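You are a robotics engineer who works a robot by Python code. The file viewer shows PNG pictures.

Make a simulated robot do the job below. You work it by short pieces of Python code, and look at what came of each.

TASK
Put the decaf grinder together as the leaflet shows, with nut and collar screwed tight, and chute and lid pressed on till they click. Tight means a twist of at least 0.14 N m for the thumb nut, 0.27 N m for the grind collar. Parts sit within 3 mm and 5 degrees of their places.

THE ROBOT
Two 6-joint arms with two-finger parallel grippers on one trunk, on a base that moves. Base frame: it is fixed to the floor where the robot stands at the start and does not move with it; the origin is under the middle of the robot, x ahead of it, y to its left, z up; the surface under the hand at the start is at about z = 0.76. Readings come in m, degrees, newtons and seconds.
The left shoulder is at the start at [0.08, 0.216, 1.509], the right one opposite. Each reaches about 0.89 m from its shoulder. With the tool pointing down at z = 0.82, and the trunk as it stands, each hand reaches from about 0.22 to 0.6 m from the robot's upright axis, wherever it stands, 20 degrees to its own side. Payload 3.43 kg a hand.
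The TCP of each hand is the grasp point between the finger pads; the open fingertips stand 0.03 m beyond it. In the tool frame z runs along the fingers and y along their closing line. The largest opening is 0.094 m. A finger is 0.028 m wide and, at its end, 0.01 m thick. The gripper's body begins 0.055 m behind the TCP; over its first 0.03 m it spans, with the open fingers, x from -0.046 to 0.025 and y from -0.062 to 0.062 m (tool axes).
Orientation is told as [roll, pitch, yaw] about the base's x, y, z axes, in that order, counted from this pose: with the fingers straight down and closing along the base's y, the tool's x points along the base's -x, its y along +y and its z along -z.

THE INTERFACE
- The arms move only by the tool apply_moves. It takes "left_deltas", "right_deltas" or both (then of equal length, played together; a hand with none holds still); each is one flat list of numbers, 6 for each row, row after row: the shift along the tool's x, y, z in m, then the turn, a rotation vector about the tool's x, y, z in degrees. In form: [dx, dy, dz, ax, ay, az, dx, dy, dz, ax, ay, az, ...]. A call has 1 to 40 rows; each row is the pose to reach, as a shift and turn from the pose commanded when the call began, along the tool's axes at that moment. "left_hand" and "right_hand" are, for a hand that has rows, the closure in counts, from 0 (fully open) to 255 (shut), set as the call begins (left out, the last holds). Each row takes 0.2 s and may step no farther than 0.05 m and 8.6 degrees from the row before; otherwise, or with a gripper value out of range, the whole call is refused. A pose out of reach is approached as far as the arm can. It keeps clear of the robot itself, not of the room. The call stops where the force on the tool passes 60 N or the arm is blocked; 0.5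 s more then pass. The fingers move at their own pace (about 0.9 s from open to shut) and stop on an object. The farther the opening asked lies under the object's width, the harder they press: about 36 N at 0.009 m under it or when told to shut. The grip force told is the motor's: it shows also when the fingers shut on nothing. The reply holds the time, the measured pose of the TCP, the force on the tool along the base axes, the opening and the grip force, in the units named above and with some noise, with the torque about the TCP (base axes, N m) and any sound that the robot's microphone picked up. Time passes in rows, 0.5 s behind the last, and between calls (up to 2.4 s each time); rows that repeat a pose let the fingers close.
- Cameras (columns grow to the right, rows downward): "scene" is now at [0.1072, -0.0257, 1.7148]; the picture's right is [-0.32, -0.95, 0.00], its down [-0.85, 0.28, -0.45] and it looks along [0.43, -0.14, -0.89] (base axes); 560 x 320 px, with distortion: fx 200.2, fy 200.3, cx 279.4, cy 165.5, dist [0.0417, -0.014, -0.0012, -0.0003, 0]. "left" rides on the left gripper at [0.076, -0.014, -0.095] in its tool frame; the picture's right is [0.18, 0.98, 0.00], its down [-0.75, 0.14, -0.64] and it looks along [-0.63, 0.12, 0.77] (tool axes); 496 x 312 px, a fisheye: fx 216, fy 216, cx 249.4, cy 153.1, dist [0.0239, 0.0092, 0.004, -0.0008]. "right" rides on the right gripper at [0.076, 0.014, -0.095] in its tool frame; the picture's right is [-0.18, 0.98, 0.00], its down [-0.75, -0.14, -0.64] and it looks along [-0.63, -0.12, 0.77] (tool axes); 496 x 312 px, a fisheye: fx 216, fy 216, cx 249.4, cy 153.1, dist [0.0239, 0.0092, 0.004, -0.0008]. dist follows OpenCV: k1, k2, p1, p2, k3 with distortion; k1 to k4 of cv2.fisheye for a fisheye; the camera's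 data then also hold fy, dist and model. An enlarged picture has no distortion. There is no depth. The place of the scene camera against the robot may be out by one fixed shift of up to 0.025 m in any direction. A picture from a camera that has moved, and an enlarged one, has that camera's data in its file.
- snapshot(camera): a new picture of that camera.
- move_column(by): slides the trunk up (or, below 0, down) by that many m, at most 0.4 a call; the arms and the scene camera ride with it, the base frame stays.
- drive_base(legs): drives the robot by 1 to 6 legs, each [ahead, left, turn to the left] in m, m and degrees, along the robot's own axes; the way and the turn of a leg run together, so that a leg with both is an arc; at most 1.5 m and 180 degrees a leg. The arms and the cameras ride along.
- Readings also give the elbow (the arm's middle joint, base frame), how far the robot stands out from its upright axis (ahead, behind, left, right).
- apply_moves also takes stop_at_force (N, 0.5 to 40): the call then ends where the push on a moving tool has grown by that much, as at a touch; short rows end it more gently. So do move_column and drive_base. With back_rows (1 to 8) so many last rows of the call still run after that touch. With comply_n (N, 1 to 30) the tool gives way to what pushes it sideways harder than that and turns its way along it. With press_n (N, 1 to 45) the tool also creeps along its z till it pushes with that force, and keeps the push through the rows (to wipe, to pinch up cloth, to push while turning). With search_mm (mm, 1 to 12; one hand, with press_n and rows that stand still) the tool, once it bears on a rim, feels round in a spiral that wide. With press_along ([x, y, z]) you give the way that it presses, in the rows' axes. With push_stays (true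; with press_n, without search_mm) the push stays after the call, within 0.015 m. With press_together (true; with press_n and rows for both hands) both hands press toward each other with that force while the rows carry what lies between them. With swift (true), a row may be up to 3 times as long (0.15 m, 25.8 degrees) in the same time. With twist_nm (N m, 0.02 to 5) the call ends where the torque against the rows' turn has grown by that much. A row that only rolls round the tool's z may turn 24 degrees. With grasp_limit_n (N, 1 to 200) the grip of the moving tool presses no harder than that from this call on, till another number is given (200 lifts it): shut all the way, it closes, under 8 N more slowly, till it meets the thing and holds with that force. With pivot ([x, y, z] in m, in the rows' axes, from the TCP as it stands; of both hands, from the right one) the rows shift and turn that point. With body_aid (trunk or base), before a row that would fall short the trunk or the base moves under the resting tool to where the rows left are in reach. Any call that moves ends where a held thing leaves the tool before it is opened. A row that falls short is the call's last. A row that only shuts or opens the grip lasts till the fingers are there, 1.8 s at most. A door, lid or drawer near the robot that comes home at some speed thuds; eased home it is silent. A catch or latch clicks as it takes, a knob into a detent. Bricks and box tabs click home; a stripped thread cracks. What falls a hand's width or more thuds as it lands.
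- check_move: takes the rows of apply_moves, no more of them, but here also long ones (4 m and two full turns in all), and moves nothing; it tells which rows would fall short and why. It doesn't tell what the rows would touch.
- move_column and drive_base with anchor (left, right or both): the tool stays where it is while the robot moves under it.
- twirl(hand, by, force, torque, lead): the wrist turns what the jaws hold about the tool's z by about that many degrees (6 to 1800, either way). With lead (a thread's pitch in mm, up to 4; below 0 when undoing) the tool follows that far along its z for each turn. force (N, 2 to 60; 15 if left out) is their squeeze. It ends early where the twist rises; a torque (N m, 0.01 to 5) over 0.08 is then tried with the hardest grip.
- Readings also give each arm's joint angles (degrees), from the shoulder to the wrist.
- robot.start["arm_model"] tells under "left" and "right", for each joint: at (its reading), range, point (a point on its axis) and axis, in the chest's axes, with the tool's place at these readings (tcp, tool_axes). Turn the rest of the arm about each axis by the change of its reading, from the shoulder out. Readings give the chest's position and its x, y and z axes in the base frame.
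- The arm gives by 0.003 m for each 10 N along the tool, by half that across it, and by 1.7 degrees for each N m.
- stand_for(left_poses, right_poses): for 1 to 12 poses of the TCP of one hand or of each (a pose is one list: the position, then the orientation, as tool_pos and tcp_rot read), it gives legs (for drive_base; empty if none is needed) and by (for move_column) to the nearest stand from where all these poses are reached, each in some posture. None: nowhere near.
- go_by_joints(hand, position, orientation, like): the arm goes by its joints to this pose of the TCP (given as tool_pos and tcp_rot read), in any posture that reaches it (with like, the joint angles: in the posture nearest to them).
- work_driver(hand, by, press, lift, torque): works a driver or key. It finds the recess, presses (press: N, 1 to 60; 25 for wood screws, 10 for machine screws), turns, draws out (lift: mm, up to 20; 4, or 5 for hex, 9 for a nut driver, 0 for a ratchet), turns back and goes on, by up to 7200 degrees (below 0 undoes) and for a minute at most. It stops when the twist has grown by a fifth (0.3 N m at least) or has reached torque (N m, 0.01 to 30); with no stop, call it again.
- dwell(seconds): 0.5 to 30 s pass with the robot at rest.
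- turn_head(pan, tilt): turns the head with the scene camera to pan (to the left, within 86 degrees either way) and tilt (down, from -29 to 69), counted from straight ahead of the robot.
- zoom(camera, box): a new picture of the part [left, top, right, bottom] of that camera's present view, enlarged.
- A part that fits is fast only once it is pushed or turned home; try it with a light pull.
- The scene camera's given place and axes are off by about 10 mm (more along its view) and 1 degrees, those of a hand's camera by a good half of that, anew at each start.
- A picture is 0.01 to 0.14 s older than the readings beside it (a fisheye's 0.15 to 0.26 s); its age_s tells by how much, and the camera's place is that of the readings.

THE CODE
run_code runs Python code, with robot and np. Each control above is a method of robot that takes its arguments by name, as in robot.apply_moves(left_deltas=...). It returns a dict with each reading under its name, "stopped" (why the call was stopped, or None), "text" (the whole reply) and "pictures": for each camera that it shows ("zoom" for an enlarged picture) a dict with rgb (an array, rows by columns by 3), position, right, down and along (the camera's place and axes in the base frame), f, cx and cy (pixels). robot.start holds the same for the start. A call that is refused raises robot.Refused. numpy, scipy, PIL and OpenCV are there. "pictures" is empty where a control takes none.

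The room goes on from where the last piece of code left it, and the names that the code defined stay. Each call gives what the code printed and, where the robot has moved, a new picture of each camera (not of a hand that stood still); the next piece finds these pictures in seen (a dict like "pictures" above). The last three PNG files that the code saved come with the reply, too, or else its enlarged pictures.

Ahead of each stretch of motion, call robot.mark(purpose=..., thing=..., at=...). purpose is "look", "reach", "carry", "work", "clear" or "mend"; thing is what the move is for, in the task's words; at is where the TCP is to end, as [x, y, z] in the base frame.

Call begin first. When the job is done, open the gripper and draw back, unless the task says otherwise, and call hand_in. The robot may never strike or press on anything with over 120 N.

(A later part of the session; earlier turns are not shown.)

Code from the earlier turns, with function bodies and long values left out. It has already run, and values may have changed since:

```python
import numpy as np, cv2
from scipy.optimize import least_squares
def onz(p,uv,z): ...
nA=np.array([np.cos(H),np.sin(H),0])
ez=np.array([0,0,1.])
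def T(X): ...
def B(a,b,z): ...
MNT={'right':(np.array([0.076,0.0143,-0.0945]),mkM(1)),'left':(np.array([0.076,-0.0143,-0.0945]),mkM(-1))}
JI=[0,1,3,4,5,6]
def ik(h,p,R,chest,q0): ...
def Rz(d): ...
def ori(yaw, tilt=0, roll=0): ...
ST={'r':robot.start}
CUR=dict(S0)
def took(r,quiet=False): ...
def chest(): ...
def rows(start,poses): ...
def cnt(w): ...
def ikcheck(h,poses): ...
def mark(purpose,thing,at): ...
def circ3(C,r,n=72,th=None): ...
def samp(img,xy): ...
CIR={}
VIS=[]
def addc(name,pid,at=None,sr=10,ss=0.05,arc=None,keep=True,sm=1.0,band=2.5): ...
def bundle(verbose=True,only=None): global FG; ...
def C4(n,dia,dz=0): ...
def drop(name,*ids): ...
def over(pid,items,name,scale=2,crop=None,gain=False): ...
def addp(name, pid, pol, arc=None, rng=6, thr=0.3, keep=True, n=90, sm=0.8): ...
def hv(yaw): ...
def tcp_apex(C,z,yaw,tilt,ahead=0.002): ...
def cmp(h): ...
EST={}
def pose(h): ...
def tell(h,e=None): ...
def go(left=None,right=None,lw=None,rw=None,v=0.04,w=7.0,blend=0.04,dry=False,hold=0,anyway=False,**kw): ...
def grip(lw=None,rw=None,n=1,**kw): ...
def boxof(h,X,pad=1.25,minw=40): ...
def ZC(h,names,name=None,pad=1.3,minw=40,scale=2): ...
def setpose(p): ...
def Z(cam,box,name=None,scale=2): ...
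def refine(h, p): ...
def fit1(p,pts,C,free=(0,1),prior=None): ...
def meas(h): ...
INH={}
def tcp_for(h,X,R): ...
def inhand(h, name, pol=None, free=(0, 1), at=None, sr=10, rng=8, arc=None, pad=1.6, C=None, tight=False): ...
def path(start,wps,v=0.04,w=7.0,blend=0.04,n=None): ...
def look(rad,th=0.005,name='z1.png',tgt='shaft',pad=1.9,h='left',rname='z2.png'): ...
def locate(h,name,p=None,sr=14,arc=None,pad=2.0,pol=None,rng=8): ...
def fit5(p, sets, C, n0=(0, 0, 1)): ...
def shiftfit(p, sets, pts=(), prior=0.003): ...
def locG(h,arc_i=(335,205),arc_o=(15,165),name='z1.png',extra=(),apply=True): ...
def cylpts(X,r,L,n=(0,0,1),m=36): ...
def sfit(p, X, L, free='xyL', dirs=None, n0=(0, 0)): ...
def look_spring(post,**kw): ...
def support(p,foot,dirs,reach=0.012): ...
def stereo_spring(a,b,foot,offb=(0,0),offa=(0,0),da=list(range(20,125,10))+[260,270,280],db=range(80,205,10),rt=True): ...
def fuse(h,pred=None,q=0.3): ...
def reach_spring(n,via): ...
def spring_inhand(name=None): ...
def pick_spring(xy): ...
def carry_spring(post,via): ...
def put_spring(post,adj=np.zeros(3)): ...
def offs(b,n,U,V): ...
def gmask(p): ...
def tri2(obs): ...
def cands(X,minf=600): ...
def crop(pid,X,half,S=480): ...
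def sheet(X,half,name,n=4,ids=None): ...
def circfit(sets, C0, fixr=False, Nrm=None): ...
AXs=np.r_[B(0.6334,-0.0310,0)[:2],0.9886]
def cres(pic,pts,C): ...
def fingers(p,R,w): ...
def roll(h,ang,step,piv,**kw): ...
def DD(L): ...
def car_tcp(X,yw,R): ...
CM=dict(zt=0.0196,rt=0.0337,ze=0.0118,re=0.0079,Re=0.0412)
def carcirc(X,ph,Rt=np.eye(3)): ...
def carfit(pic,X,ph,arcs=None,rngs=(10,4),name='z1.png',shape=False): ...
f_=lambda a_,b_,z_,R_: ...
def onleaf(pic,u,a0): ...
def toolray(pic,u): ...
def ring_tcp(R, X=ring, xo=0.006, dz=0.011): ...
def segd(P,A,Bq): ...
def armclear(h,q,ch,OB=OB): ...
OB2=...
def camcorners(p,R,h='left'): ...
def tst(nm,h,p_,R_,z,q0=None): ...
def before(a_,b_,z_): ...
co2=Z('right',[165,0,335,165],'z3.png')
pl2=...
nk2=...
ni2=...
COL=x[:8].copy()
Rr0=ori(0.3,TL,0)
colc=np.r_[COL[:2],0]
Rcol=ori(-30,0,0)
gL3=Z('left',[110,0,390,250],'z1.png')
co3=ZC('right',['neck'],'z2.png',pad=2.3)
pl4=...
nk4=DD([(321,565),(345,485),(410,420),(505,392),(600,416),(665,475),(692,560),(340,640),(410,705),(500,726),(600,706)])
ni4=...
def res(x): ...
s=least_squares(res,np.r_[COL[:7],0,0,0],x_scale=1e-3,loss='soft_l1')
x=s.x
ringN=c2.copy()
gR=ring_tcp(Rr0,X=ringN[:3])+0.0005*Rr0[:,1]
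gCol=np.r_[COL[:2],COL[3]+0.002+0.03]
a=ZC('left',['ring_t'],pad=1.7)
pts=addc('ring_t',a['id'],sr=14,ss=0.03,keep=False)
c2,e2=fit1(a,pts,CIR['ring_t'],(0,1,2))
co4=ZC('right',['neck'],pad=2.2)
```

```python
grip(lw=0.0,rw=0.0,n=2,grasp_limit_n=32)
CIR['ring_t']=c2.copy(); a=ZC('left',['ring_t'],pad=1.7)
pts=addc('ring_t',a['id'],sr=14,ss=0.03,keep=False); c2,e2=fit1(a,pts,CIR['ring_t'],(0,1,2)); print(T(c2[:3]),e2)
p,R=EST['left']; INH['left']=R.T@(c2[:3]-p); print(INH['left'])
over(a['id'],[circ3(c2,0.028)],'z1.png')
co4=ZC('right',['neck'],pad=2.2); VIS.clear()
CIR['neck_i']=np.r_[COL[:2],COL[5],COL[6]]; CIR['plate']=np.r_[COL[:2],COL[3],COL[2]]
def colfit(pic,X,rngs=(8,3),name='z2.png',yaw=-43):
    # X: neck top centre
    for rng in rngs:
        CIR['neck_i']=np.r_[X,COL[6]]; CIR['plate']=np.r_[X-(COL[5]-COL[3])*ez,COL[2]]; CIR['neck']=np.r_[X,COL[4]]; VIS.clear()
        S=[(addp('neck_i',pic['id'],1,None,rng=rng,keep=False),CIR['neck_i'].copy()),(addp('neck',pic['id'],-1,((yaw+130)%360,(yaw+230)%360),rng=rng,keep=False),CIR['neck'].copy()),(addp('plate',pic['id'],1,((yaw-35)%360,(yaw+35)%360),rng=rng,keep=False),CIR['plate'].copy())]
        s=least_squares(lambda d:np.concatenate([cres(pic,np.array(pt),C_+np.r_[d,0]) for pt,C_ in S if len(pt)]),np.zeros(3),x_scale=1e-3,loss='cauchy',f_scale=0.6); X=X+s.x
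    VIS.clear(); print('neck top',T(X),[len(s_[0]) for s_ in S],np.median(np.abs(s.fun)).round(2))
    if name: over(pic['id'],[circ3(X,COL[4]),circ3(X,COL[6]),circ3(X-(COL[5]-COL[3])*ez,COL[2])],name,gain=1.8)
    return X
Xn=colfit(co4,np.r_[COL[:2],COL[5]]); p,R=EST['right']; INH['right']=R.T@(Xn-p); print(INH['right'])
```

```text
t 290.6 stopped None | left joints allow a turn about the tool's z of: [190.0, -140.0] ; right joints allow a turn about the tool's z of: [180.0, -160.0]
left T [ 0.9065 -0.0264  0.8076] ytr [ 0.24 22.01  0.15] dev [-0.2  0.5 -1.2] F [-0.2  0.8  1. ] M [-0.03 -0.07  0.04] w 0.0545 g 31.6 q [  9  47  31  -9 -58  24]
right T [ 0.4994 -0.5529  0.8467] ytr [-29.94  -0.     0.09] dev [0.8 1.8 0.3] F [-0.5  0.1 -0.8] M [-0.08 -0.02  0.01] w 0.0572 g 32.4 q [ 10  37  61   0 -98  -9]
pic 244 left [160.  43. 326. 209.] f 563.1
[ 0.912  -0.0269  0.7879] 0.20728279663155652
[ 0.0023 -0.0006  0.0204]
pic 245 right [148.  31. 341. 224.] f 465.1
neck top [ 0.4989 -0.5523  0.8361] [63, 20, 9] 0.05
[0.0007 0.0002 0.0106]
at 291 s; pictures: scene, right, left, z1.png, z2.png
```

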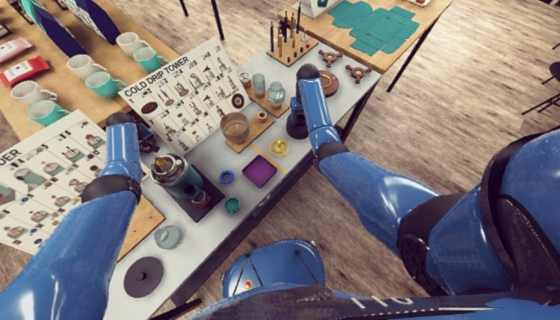

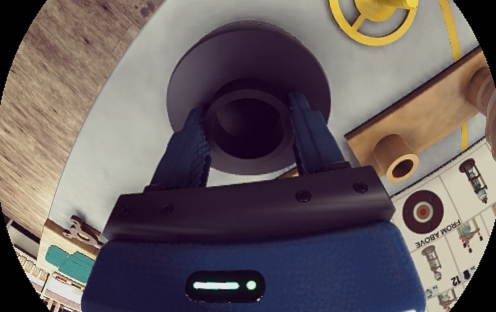

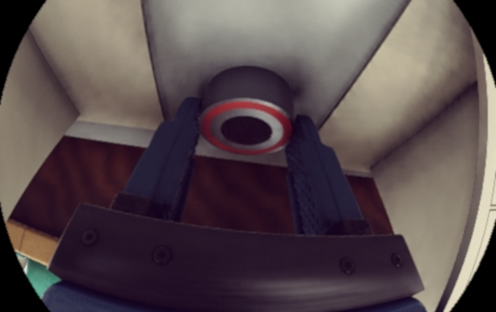

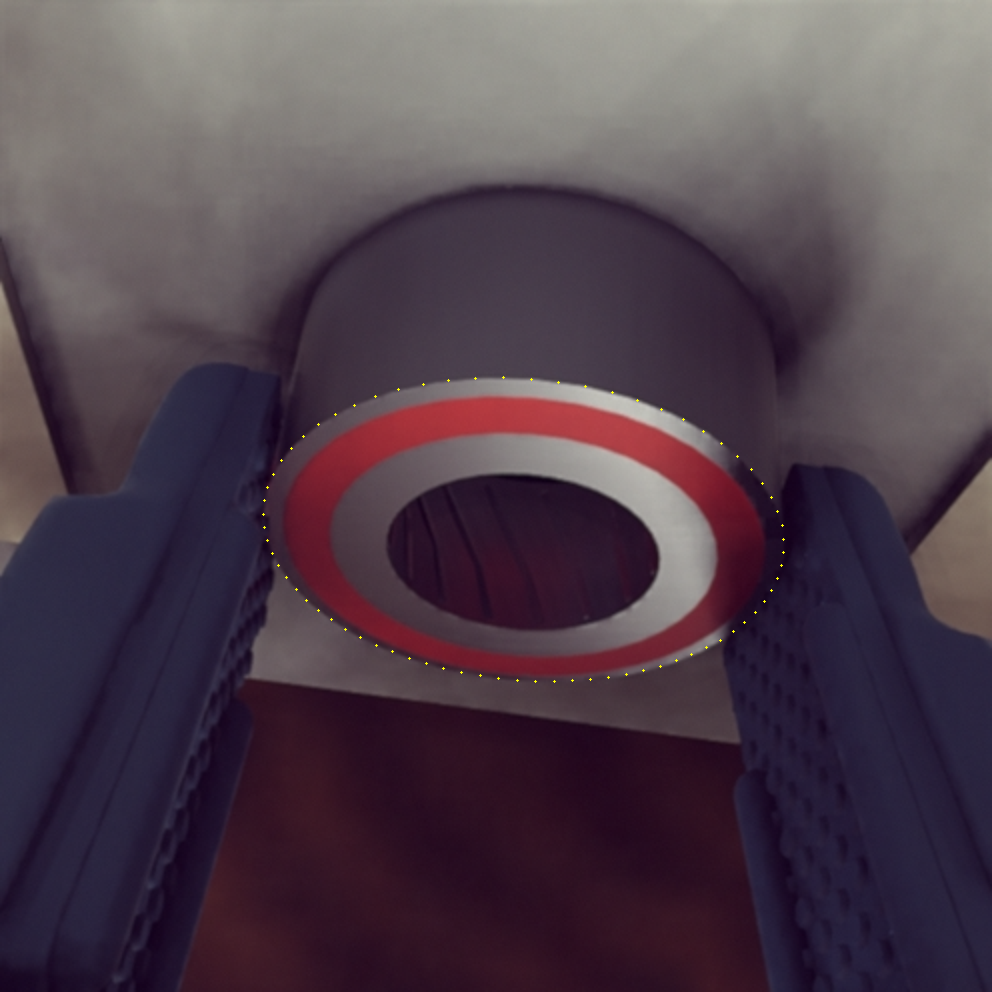

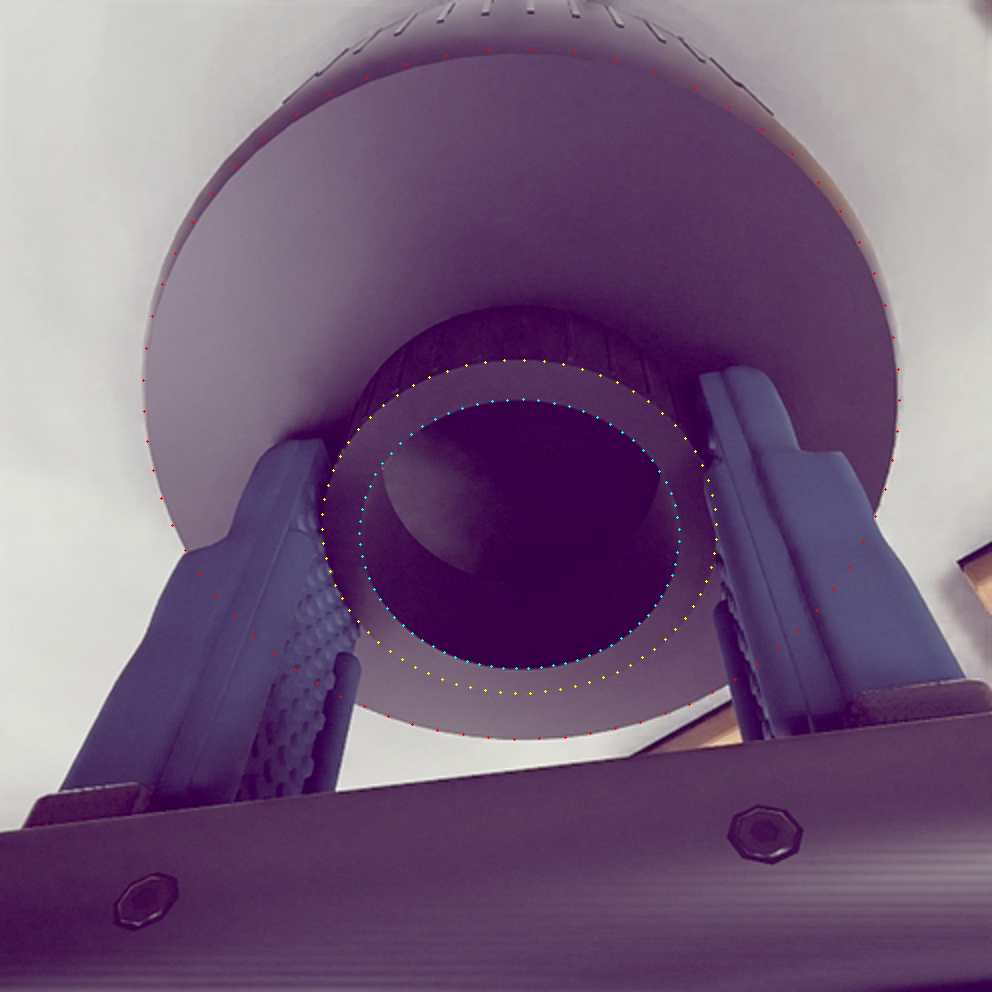

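```python
mark('carry','ring burr',EST['left'][0]+0.134*ez)
pr={h:(EST[h][0]+0.134*ez,EST[h][1]) for h in('left','right')}
r=took(robot.move_column(by=0.134))
for h in('left','right'): tell(h,fuse(h,pr[h]))
p,R=EST['left']
f_=lambda a_,b_,z_,R_: (tcp_for('left',B(a_,b_,z_),R_),R_)
Rq=ori(-12,22,0)
Rq=Rz(-12)@R
wpsL=[(B(0.885,-0.027,1.005),R,0.03),(B(0.80,-0.028,1.05),R,0.04),f_(0.6334,-0.031,1.03,Rq)+(0.008,),f_(0.6334,-0.031,1.003,Rq)]
A_=go(left=wpsL,dry=True)
q=np.array(ST['r']['left_joint angles'])
for p_,R_ in A_['left']:
    q,e=ik('left',p_,R_,chest(),q); c_,P=armclear('left',q,chest(),OB2); cm=min(np.linalg.norm(OB2-c,axis=1).min() for c in camcorners(p_,R_))
    print(T(p_),round(e,1),'arm',round(c_,3),'cam',round(cm,3),'ring bottom',round((p_+R_@INH['left'])[2]-0.025,3))
CIR['ring_t']=np.r_[p+R@INH['left'],0.028]; a=ZC('left',['ring_t'],pad=1.7)
over(a['id'],[circ3(CIR['ring_t'],0.028),circ3(CIR['ring_t'][:3]-0.025*ez,0.028)],'z1.png')
```

```text
t 292.8 stopped None | 
left T [ 0.9061 -0.0262  0.9412] ytr [ 0.21 22.01  0.23] dev [-1.6  0.8 -1.4] F [-0.1 -0.2 -3.6] M [ 0.01 -0.01 -0.05] w 0.0545 g 31.9 q [  9  47  32  -9 -58  24]
right T [ 0.4998 -0.5526  0.9806] ytr [-29.87  -0.03   0.07] dev [ 1.8  1.1 -0.3] F [ 0.2  0.3 -2.3] M [-0.02  0.03  0.03] w 0.0569 g 32.0 q [ 10  37  61   0 -98  -9]
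left rows 12 ik worst 0.0 qmin [  -5.    2.    0.   41.   -9. -104.   19.] qmax [  9.  44.   0. 120.  -8. -65.  23.]
every row is in reach
[ 0.9007 -0.0264  0.9576] 0.0 arm 0.102 cam 0.094 ring bottom 0.913
[ 0.8867 -0.0269  0.9931] 0.0 arm 0.131 cam 0.109 ring bottom 0.948
[ 0.859  -0.0273  1.0188] 0.0 arm 0.13 cam 0.112 ring bottom 0.974
[ 0.825  -0.0277  1.0363] 0.0 arm 0.132 cam 0.109 ring bottom 0.992
[ 0.7885 -0.0281  1.0475] 0.0 arm 0.138 cam 0.106 ring bottom 1.003
[ 0.7503 -0.0284  1.0499] 0.0 arm 0.15 cam 0.104 ring bottom 1.005
[ 0.7121 -0.0287  1.0499] 0.0 arm 0.161 cam 0.107 ring bottom 1.005
[ 0.6738 -0.029   1.0498] 0.0 arm 0.176 cam 0.121 ring bottom 1.005
[ 0.6355 -0.0293  1.0497] 0.0 arm 0.193 cam 0.144 ring bottom 1.005
[ 0.6281 -0.0294  1.0313] 0.0 arm 0.186 cam 0.134 ring bottom 0.987
[ 0.6281 -0.0294  1.0237] 0.0 arm 0.181 cam 0.128 ring bottom 0.979
[ 0.6281 -0.0294  1.0227] 0.0 arm 0.18 cam 0.127 ring bottom 0.978
pic 246 left [163.  46. 327. 210.] f 573.6
at 293 s; pictures: scene, right, left, z1.png
```

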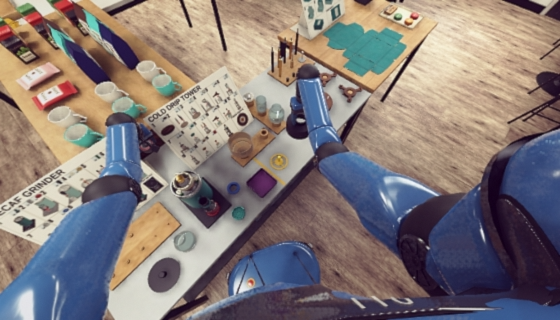

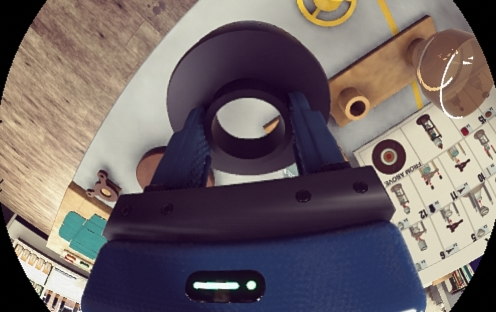

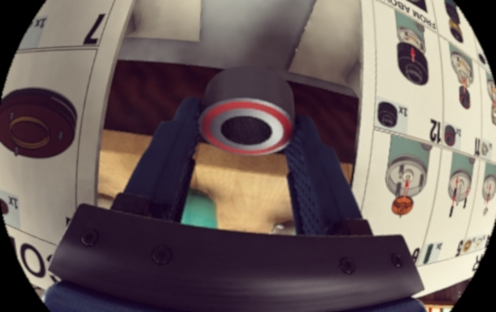

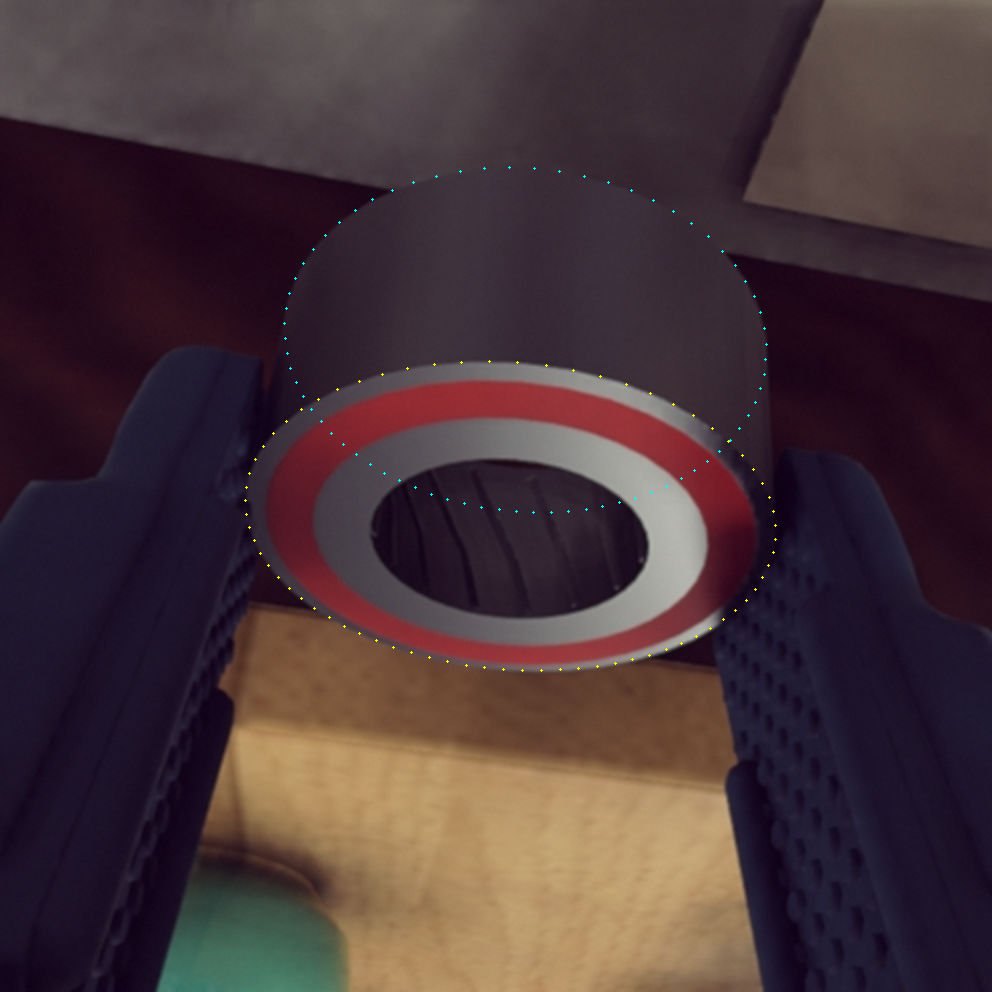

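```python
p,R=EST['left']
wpsL=[(B(0.885,-0.027,1.005),R,0.03),(B(0.80,-0.028,1.05),R,0.04),f_(0.6334,-0.031,1.028,R)+(0.004,),f_(0.6334,-0.031,1.012,R)]
mark('carry','ring burr',wpsL[-1][0])
r=go(left=wpsL,v=0.035,hold=2)
g=ZC('left',['rim_o'],'z1.png',pad=1.15)
sg=ZC('scene',['rim_o'],'z2.png',pad=1.9)
rs=Z('right',[400,30,496,130],'z3.png')
```

```text
t 295.9 stopped None | left joints allow a turn about the tool's z of: [200.0, -140.0]
left T [ 0.6276 -0.0307  1.0315] ytr [ 0.21 21.99  0.24] dev [-0.6 -0.3 -0.5] F [-0.8  0.1 -3.4] M [-0.    0.02 -0.02] w 0.0545 g 32.3 q [  -7    3  117  -14 -103   32]
pic 247 left [174.   0. 333. 127.] f 539.4
pic 248 scene [156. 155. 212. 211.] f 1144.7
at 296 s; pictures: scene, left, z1.png, z2.png, z3.png
```

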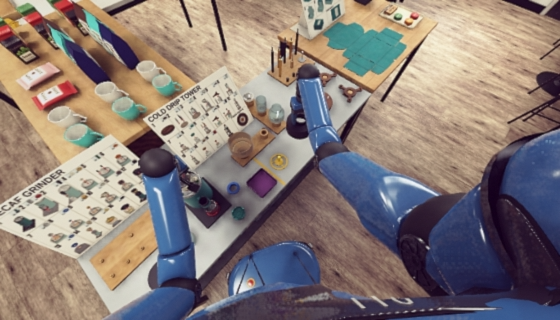

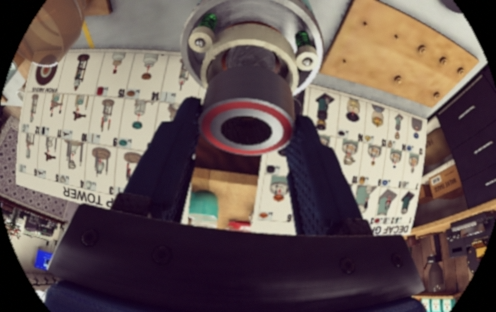

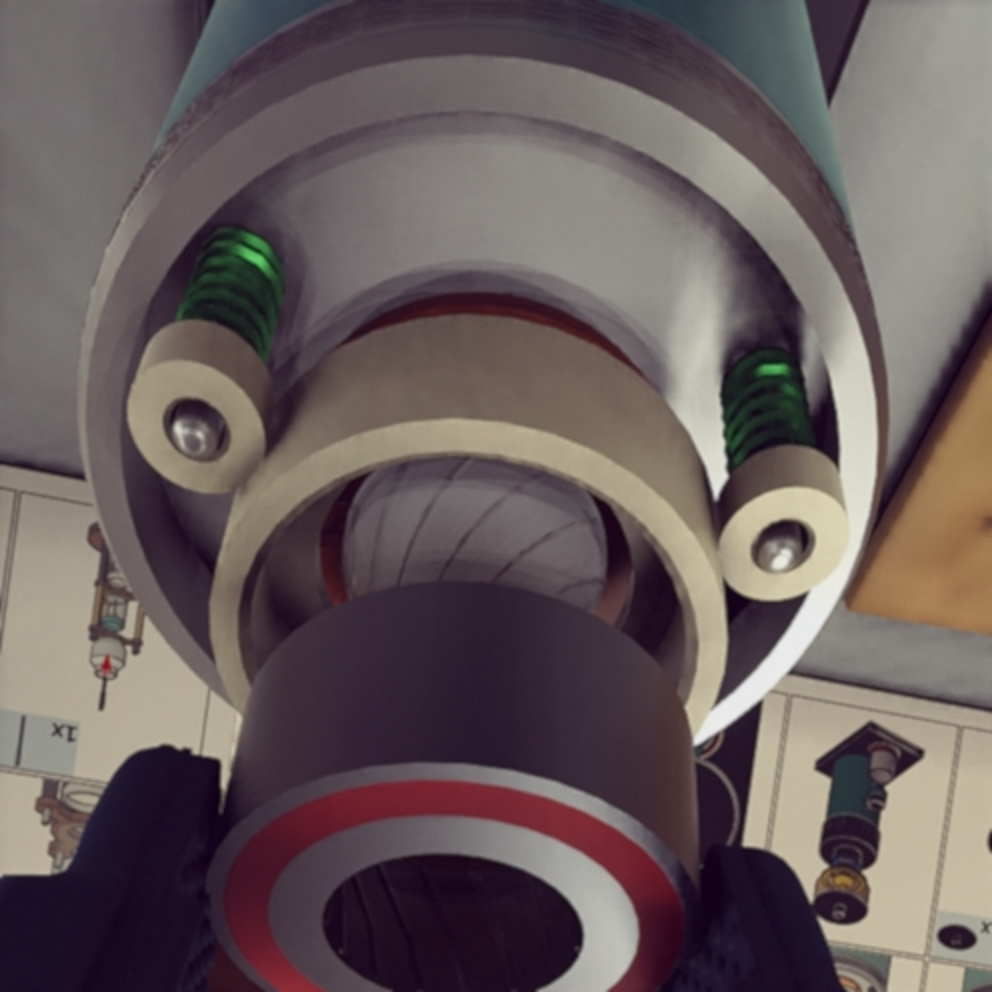

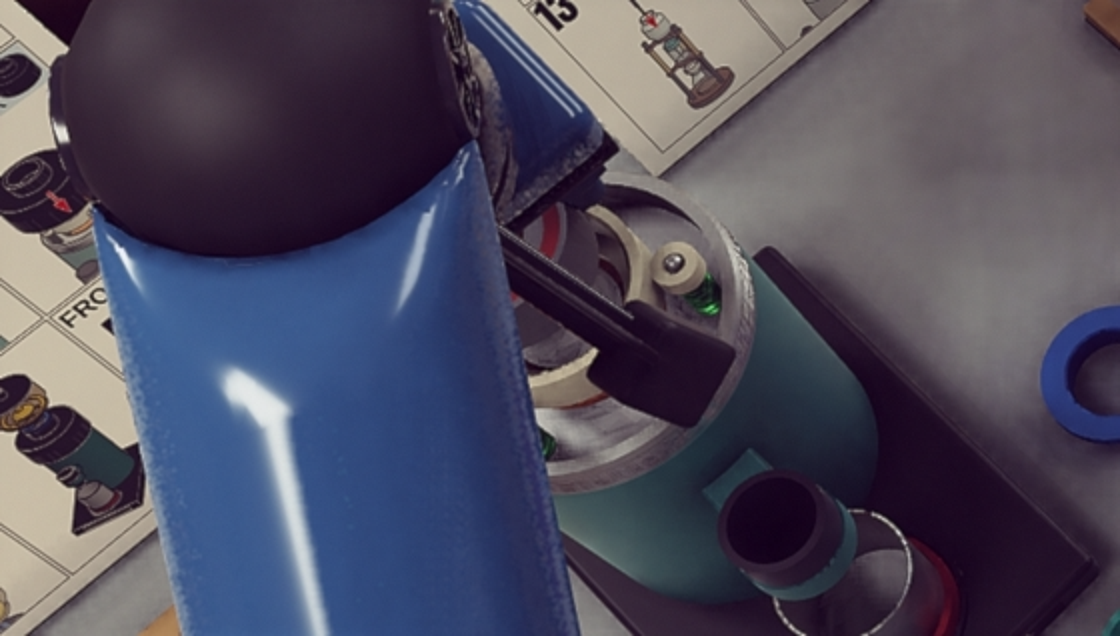

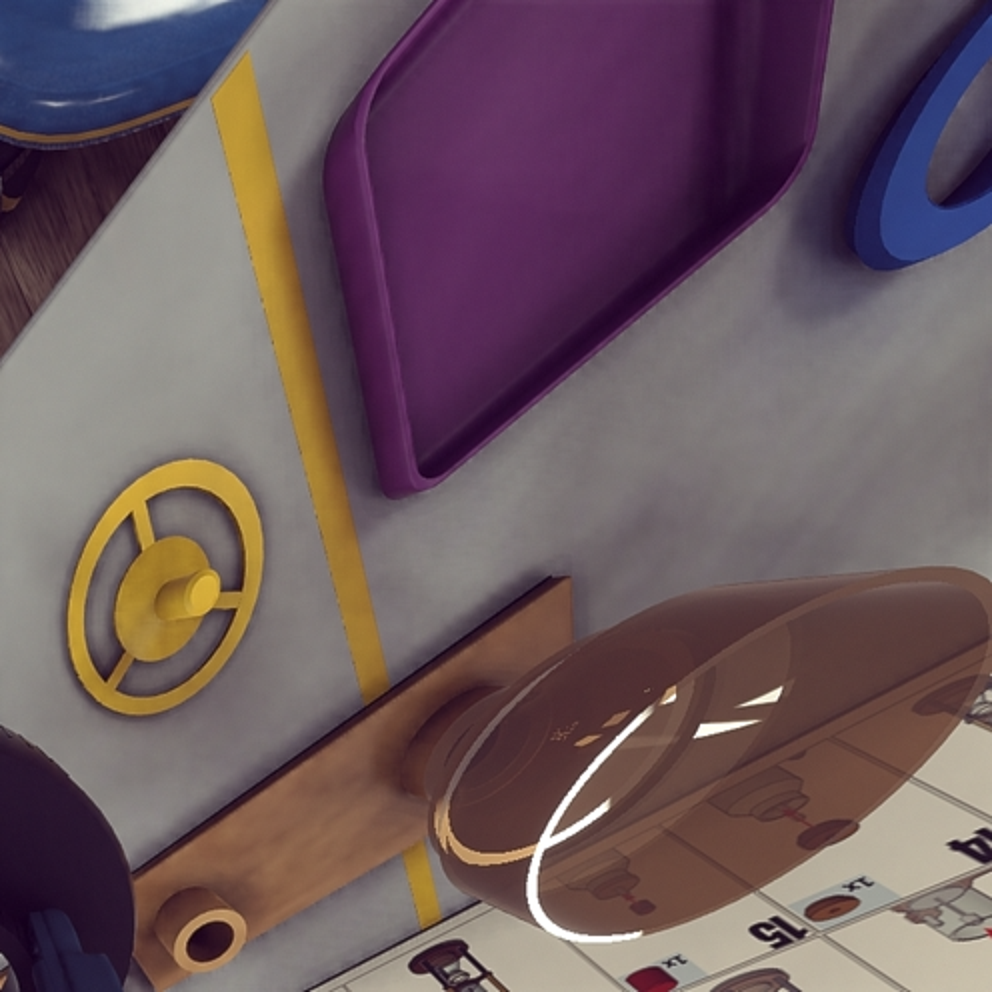

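```python
Xc2,ph2=carfit(g,np.r_[AXs[:2],0.9495],np.radians(0.5-13.2),arcs=[(70,260),'no',None,None],rngs=(16,6,3),name=None)
p,R=EST['left']; CIR['ring_t']=np.r_[p+R@INH['left'],0.028]; a=ZC('left',['ring_t'],pad=1.5)
pts=addc('ring_t',a['id'],sr=6,ss=0.02,keep=False); c2,e2=fit1(a,pts,CIR['ring_t'],(0,1,2)); print('ring',T(c2[:3]),e2,R.T@(c2[:3]-p))
over(g['id'],[circ3(C_,C_[3]) for C_ in carcirc(Xc2,ph2)]+[circ3(c2,0.028),circ3(c2[:3]-0.025*ez,0.028),circ3(CIR['rim_i'],CIR['rim_i'][3]),circ3(Xc2+(CM['zt']-0.001)*ez,0.0284)],'z1.png')
print('offset',T(Xc2-c2[:3]))
```

```text
carrier [ 0.6327 -0.0324  0.95  ] ear dir 0.82 n [21, 0, 38, 38] med 0.01
pic 250 left [174.  54. 319. 199.] f 664.4
ring [ 0.6331 -0.0311  1.012 ] 0.23683469672662494 [ 0.0023 -0.0006  0.0202]
offset [-0.0004 -0.0013 -0.062 ]
at 296 s; pictures: z1.png
```

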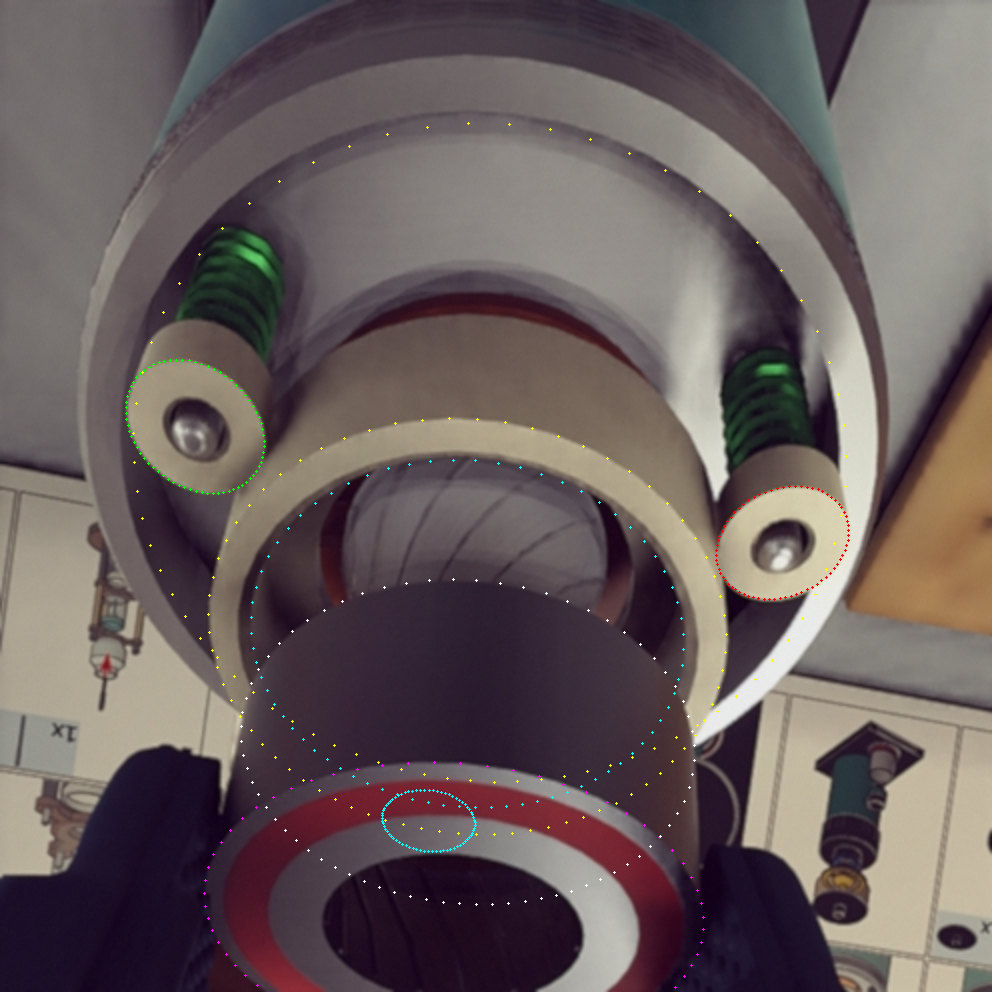

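```python
d=Xc2-c2[:3]; d[2]=0
p1=p+d-0.004*ez; end=p+d+(0.981-c2[2])*ez
mark('carry','ring burr',end)
r=go(left=[(p1,R,0.0),(end,R)],v=0.005,stop_at_force=3)
p,R=EST['left']; print('top',T(p+R@INH['left']))
g=ZC('left',['rim_o'],'z1.png',pad=1.25)
sg=ZC('scene',['rim_o'],'z2.png',pad=1.9)
```

```text
t 298.3 stopped stopped in row 9 (left hand): the force on the tool changed by as much as was asked; the commanded pose now lies on the row's line, as far along as the tool got | left joints allow a turn about the tool's z of: [200.0, -130.0] ; stopped in row 9 (left hand): the force on the tool changed by as much as was asked; the commanded pose now lies on the row's line, as far along as the tool got
left T [ 0.6263 -0.0321  1.0029] ytr [ 0.28 21.98  0.26] dev None F [ 0.7 -1.2 -1.9] M [-0.06  0.03  0.01] w 0.0545 g 32.3 q [ -8   2 114 -13 -98  34]
top [ 0.6318 -0.0325  0.9831]
pic 251 left [156.   0. 349. 166.] f 433.5
pic 252 scene [156. 155. 212. 211.] f 1144.7
at 298 s; pictures: scene, left, z1.png, z2.png
```

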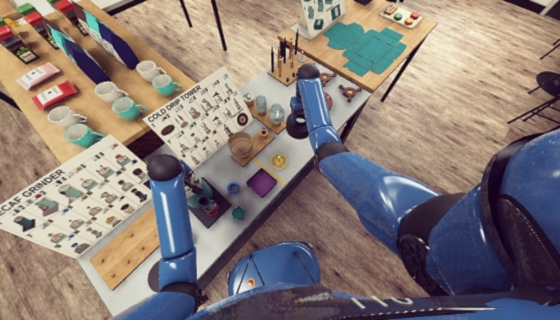

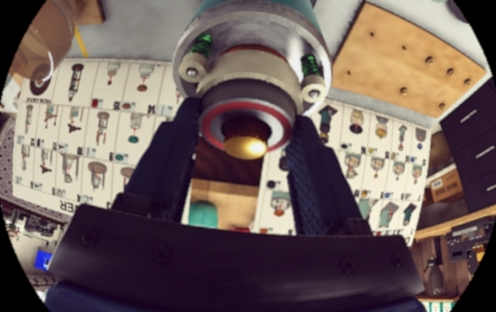

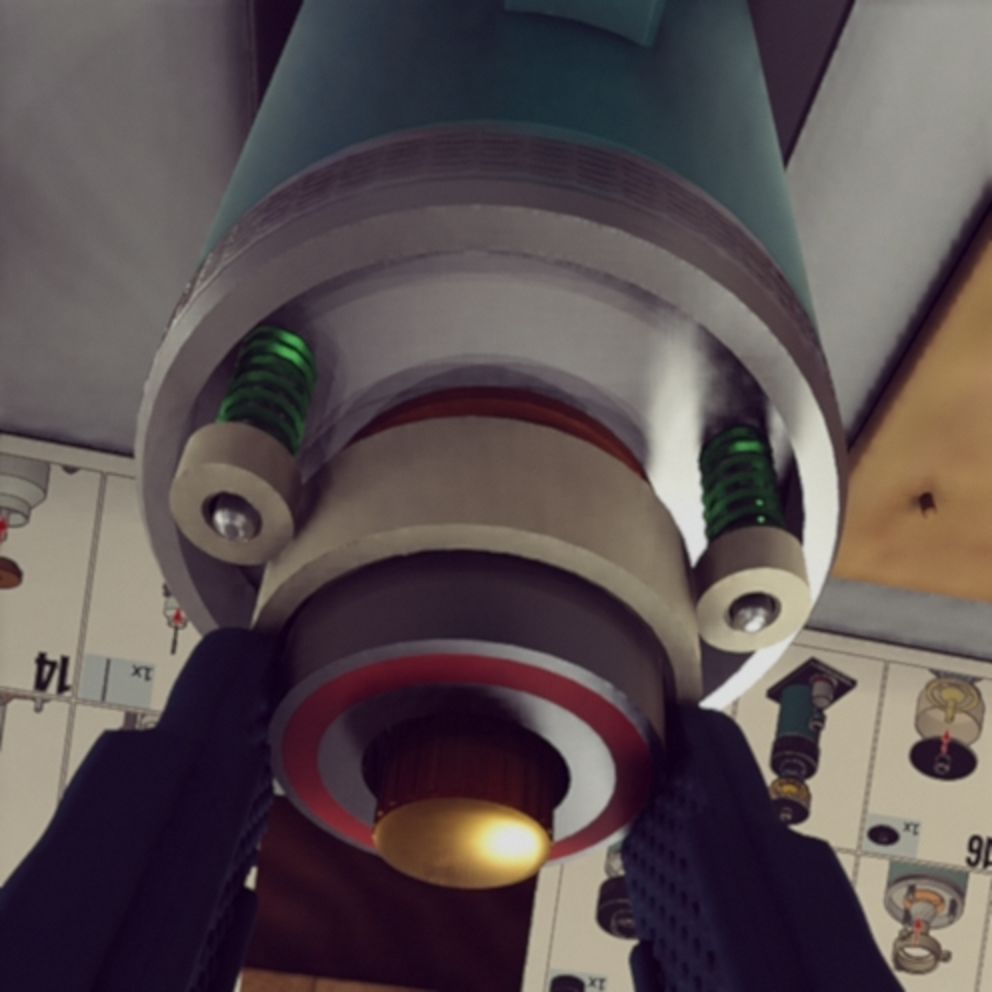

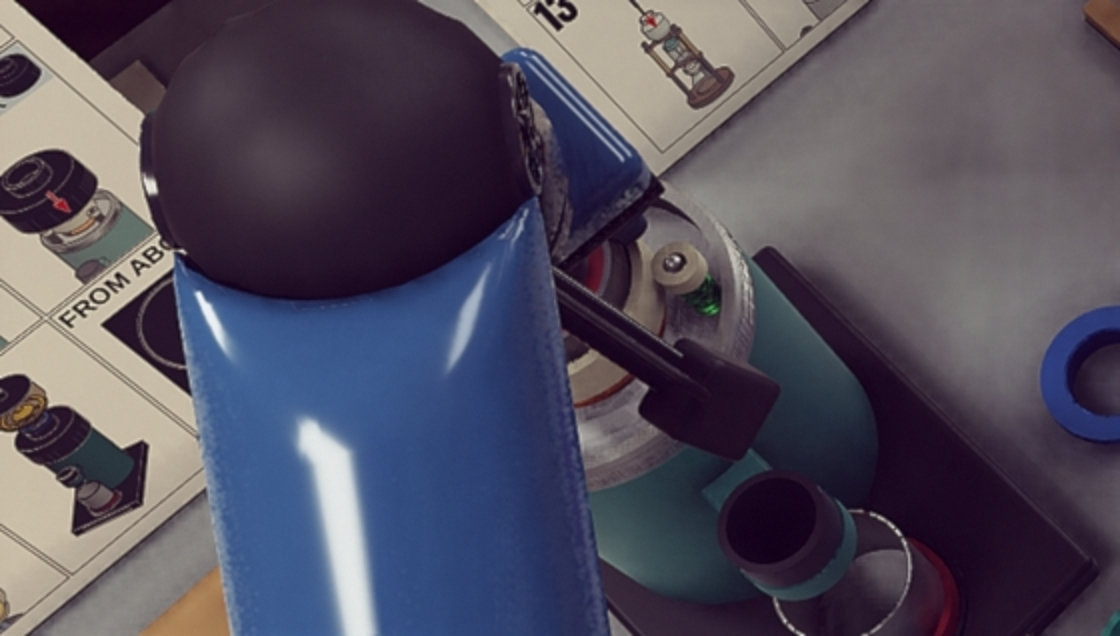

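```python
mark('clear','ring burr',EST['left'][0])
grip(lw=0.066,n=2,grasp_limit_n=200)
g=ZC('left',['rim_o'],pad=1.25)
Xc3,ph3=carfit(g,Xc2,ph2,arcs=[(110,225),'no',None,None],rngs=(12,6,3),name=None)
CIR['ring_t']=np.r_[Xc3[:2],Xc3[2]+0.0285,0.028]
pts=addc('ring_t',g['id'],sr=14,ss=0.02,keep=False); c3,e2=fit1(g,pts,CIR['ring_t'],(0,1,2)); print('ring',T(c3[:3]),e2,'above carrier bottom',c3[2]-Xc3[2])
over(g['id'],[circ3(C_,C_[3]) for C_ in carcirc(Xc3,ph3)]+[circ3(c3,0.028)],'z1.png')
```

```text
t 299.0 stopped None | left joints allow a turn about the tool's z of: [200.0, -130.0]
left T [ 0.6262 -0.0321  1.0027] ytr [ 0.28 21.98  0.24] dev [-0.5 -0.5 -2.8] F [-0.2 -0.6  0.2] M [-0.    0.01  0.02] w 0.0657 g 0.1 q [ -8   2 114 -13 -98  34]
pic 253 left [155.   0. 350. 170.] f 428.3
carrier [ 0.634  -0.0326  0.9502] ear dir 0.49 n [6, 0, 37, 32] med 0.17
ring [ 0.6328 -0.0328  0.9802] 0.30706536390680966 above carrier bottom 0.030074137525568534
at 299 s; pictures: scene, left, z1.png
```

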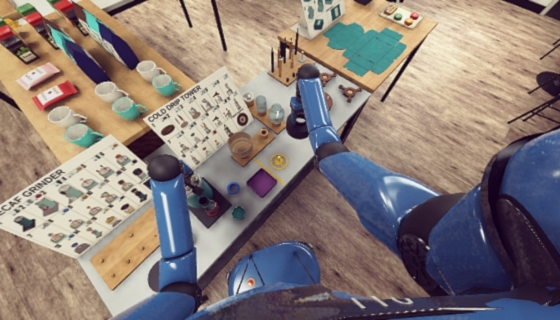

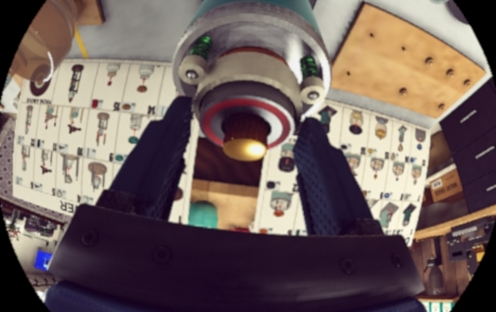

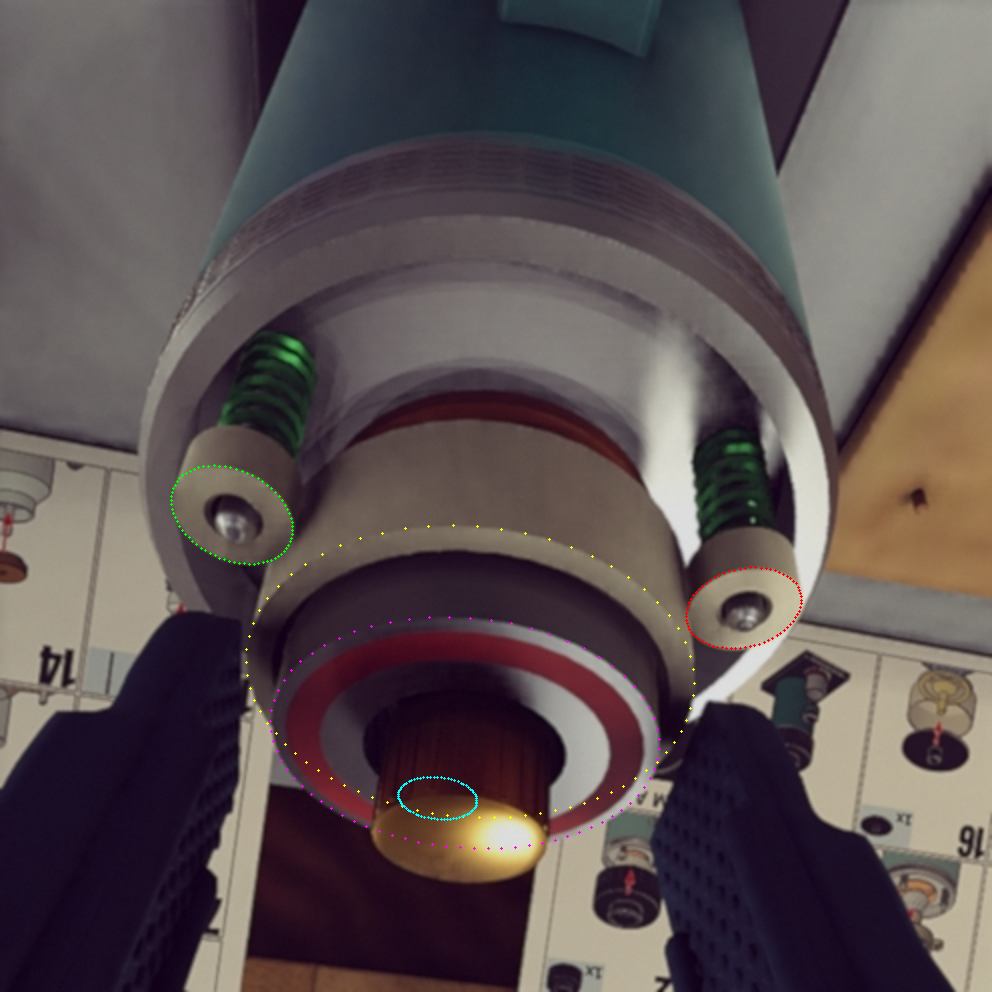

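```python
def view(h,p,R,X):
    m,M=MNT[h]; q=dict(CUR[h]); q.pop('id',None); q['position']=p+R@m; RM=R@M; q['right'],q['down'],q['along']=RM.T
    Xc_=(np.array(X)-q['position'])@RM; th=np.arctan2(np.hypot(Xc_[:,0],Xc_[:,1]),Xc_[:,2]); rr=216*th*(1+0.0239*th**2+0.0092*th**4); n=np.hypot(Xc_[:,0],Xc_[:,1])
    return np.c_[249.4+rr*Xc_[:,0]/n,153.1+rr*Xc_[:,1]/n]
for P_,yw,tl in [((0.60,0.16,0.95),-20,22),((0.60,0.16,1.0),-20,22),((0.60,0.16,1.0),-10,30),((0.60,0.17,1.0),-25,35),((0.58,0.17,0.98),-65,40),((0.58,0.17,1.0),-20,45)]:
    R=ori(yw,tl,0); q,e=ik('left',B(*P_),R,chest(),np.array(ST['r']['left_joint angles']))
    print(P_,yw,tl,round(e,1),q[JI].round(),view('left',B(*P_),R,[np.r_[AXs[:2],z] for z in (0.93,0.97,1.01,1.06,1.12)]).round().tolist())
```

```text
(0.6, 0.16, 0.95) -20 22 0.0 [ 31. -15. 121.   8. -85. -21.] [[86.0, 155.0], [74.0, 188.0], [63.0, 225.0], [53.0, 273.0], [47.0, 329.0]]
(0.6, 0.16, 1.0) -20 22 0.0 [ 31. -13. 129.   8. -95. -20.] [[102.0, 118.0], [89.0, 147.0], [77.0, 180.0], [63.0, 225.0], [52.0, 282.0]]
(0.6, 0.16, 1.0) -10 30 0.0 [ 29. -19. 131.   5. -82.  -9.] [[83.0, 89.0], [68.0, 121.0], [55.0, 157.0], [42.0, 207.0], [34.0, 268.0]]
(0.6, 0.17, 1.0) -25 35 0.0 [ 40. -19. 129.  20. -81. -34.] [[110.0, 103.0], [100.0, 132.0], [92.0, 164.0], [84.0, 207.0], [78.0, 257.0]]
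(0.58, 0.17, 0.98) -65 40 0.0 [  53.  -12.  118.   41. -101.  -79.] [[211.0, 139.0], [207.0, 165.0], [203.0, 191.0], [199.0, 224.0], [195.0, 262.0]]
(0.58, 0.17, 1.0) -20 45 0.0 [ 43. -29. 131.  25. -65. -36.] [[110.0, 85.0], [102.0, 116.0], [96.0, 148.0], [91.0, 189.0], [88.0, 236.0]]
at 299 s; pictures: none, as the robot has not moved
```

```python
def go(left=None,right=None,lw=None,rw=None,v=0.04,w=7.0,blend=0.04,dry=False,hold=0,anyway=False,sync=True,delay={},**kw):
    A={}; st={}
    for h,wps in(('left',left),('right',right)):
        if wps: st[h]=EST[h]; A[h]=[st[h]]*delay.get(h,0)+path(st[h],wps,v,w,blend)
    N=max(len(a) for a in A.values())
    for h,wps in(('left',left),('right',right)):
        if wps and len(A[h])<N: A[h]=path(st[h],wps,v,w,blend,n=N) if sync else A[h]+[A[h][-1]]*(N-len(A[h]))
    args={}
    for h in A:
        e,Q=ikcheck(h,A[h])
        if dry or e>1: print(h,'rows',N,'ik worst',round(e,1),'qmin',Q.min(0).round(),'qmax',Q.max(0).round())
        args[h+'_deltas']=rows(st[h],A[h]+[A[h][-1]]*hold)
    ck=robot.check_move(**args)['text']
    if dry or 'short' in ck: print(ck)
    if dry: return A
    if 'would fall short' in ck and not anyway: raise RuntimeError('not moved')
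    if lw is not None: args['left_hand']=cnt(lw)
    if rw is not None: args['right_hand']=cnt(rw)
    r=took(robot.apply_moves(**args,**kw))
    for h in A:
        d=np.linalg.norm(A[h][-1][0]-st[h][0])
        tell(h,fuse(h,None if (r['stopped'] or 'press_n' in kw or 'comply_n' in kw) else A[h][-1],q=0.02+2*d))
    return r
pL,RL_=EST['left']; parkL=(B(0.60,0.165,1.01),ori(-15,23,0))
HC=COL[5]-0.76+0.0007
Rk=ori(10,0,0)
fc=lambda a_,b_,zb,R_: (tcp_for('right',B(a_,b_,zb+HC),R_),R_)
wR=[fc(0.52,-0.52,0.96,ori(-26))+(0.05,),fc(0.62,-0.36,0.995,ori(-12))+(0.08,),fc(0.645,-0.16,1.003,ori(2))+(0.05,),fc(0.6334,-0.031,1.003,Rk)+(0.006,),fc(0.6334,-0.031,0.969,Rk)]
wL=[(pL+0.036*ez,RL_,0.006),(B(0.615,0.08,1.035),ori(-6,22,0),0.04),parkL]
A_=go(left=wL,right=wR,sync=False,dry=True)
mark('carry','grind collar',wR[-1][0])
r=go(left=wL,right=wR,sync=False,hold=2)
g=ZC('right',['rim_o'],'z1.png',pad=1.6)
b=ZC('left',list(circ3(np.r_[AXs[:2],0.93],0.062))+list(circ3(np.r_[AXs[:2],1.03],0.062)),'z2.png',pad=1.05)
sg=ZC('scene',['rim_o'],'z3.png',pad=1.9)
```

```text
left rows 18 ik worst 0.0 qmin [  -8.  -13.    0.  116.  -14. -104.  -15.] qmax [ 31.   3.   0. 131.   6. -95.  33.]
right rows 18 ik worst 0.0 qmin [ -46.   37.    0.   60.   -0. -113.   -9.] qmax [   9.   46.    0.   73.    0. -101.    6.]
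every row is in reach
t 303.3 stopped None | left joints allow a turn about the tool's z of: [150.0, -180.0] ; right joints allow a turn about the tool's z of: [160.0, -170.0]
left T [0.5996 0.165  1.0096] ytr [-15.01  22.99  -0.17] dev [-1.2  0.1 -1.1] F [ 0.1 -0.3  0.3] M [0.02 0.01 0.05] w 0.0657 g 0.0 q [ 32 -13 130   7 -94 -15]
right T [ 0.634  -0.0311  1.0555] ytr [10.05 -0.04 -0.09] dev [-0.2  0.   0.1] F [ 0.1 -1.8 -3.6] M [ 0.01 -0.03  0.  ] w 0.0569 g 31.7 q [ -46   45   60    0 -104    6]
pic 254 right [169.   0. 331. 156.] f 528.8
pic 255 left [  0.  60. 136. 211.] f 115.7
pic 256 scene [156. 155. 212. 211.] f 1144.7
at 303 s; pictures: scene, right, left, z1.png, z2.png, z3.png
```

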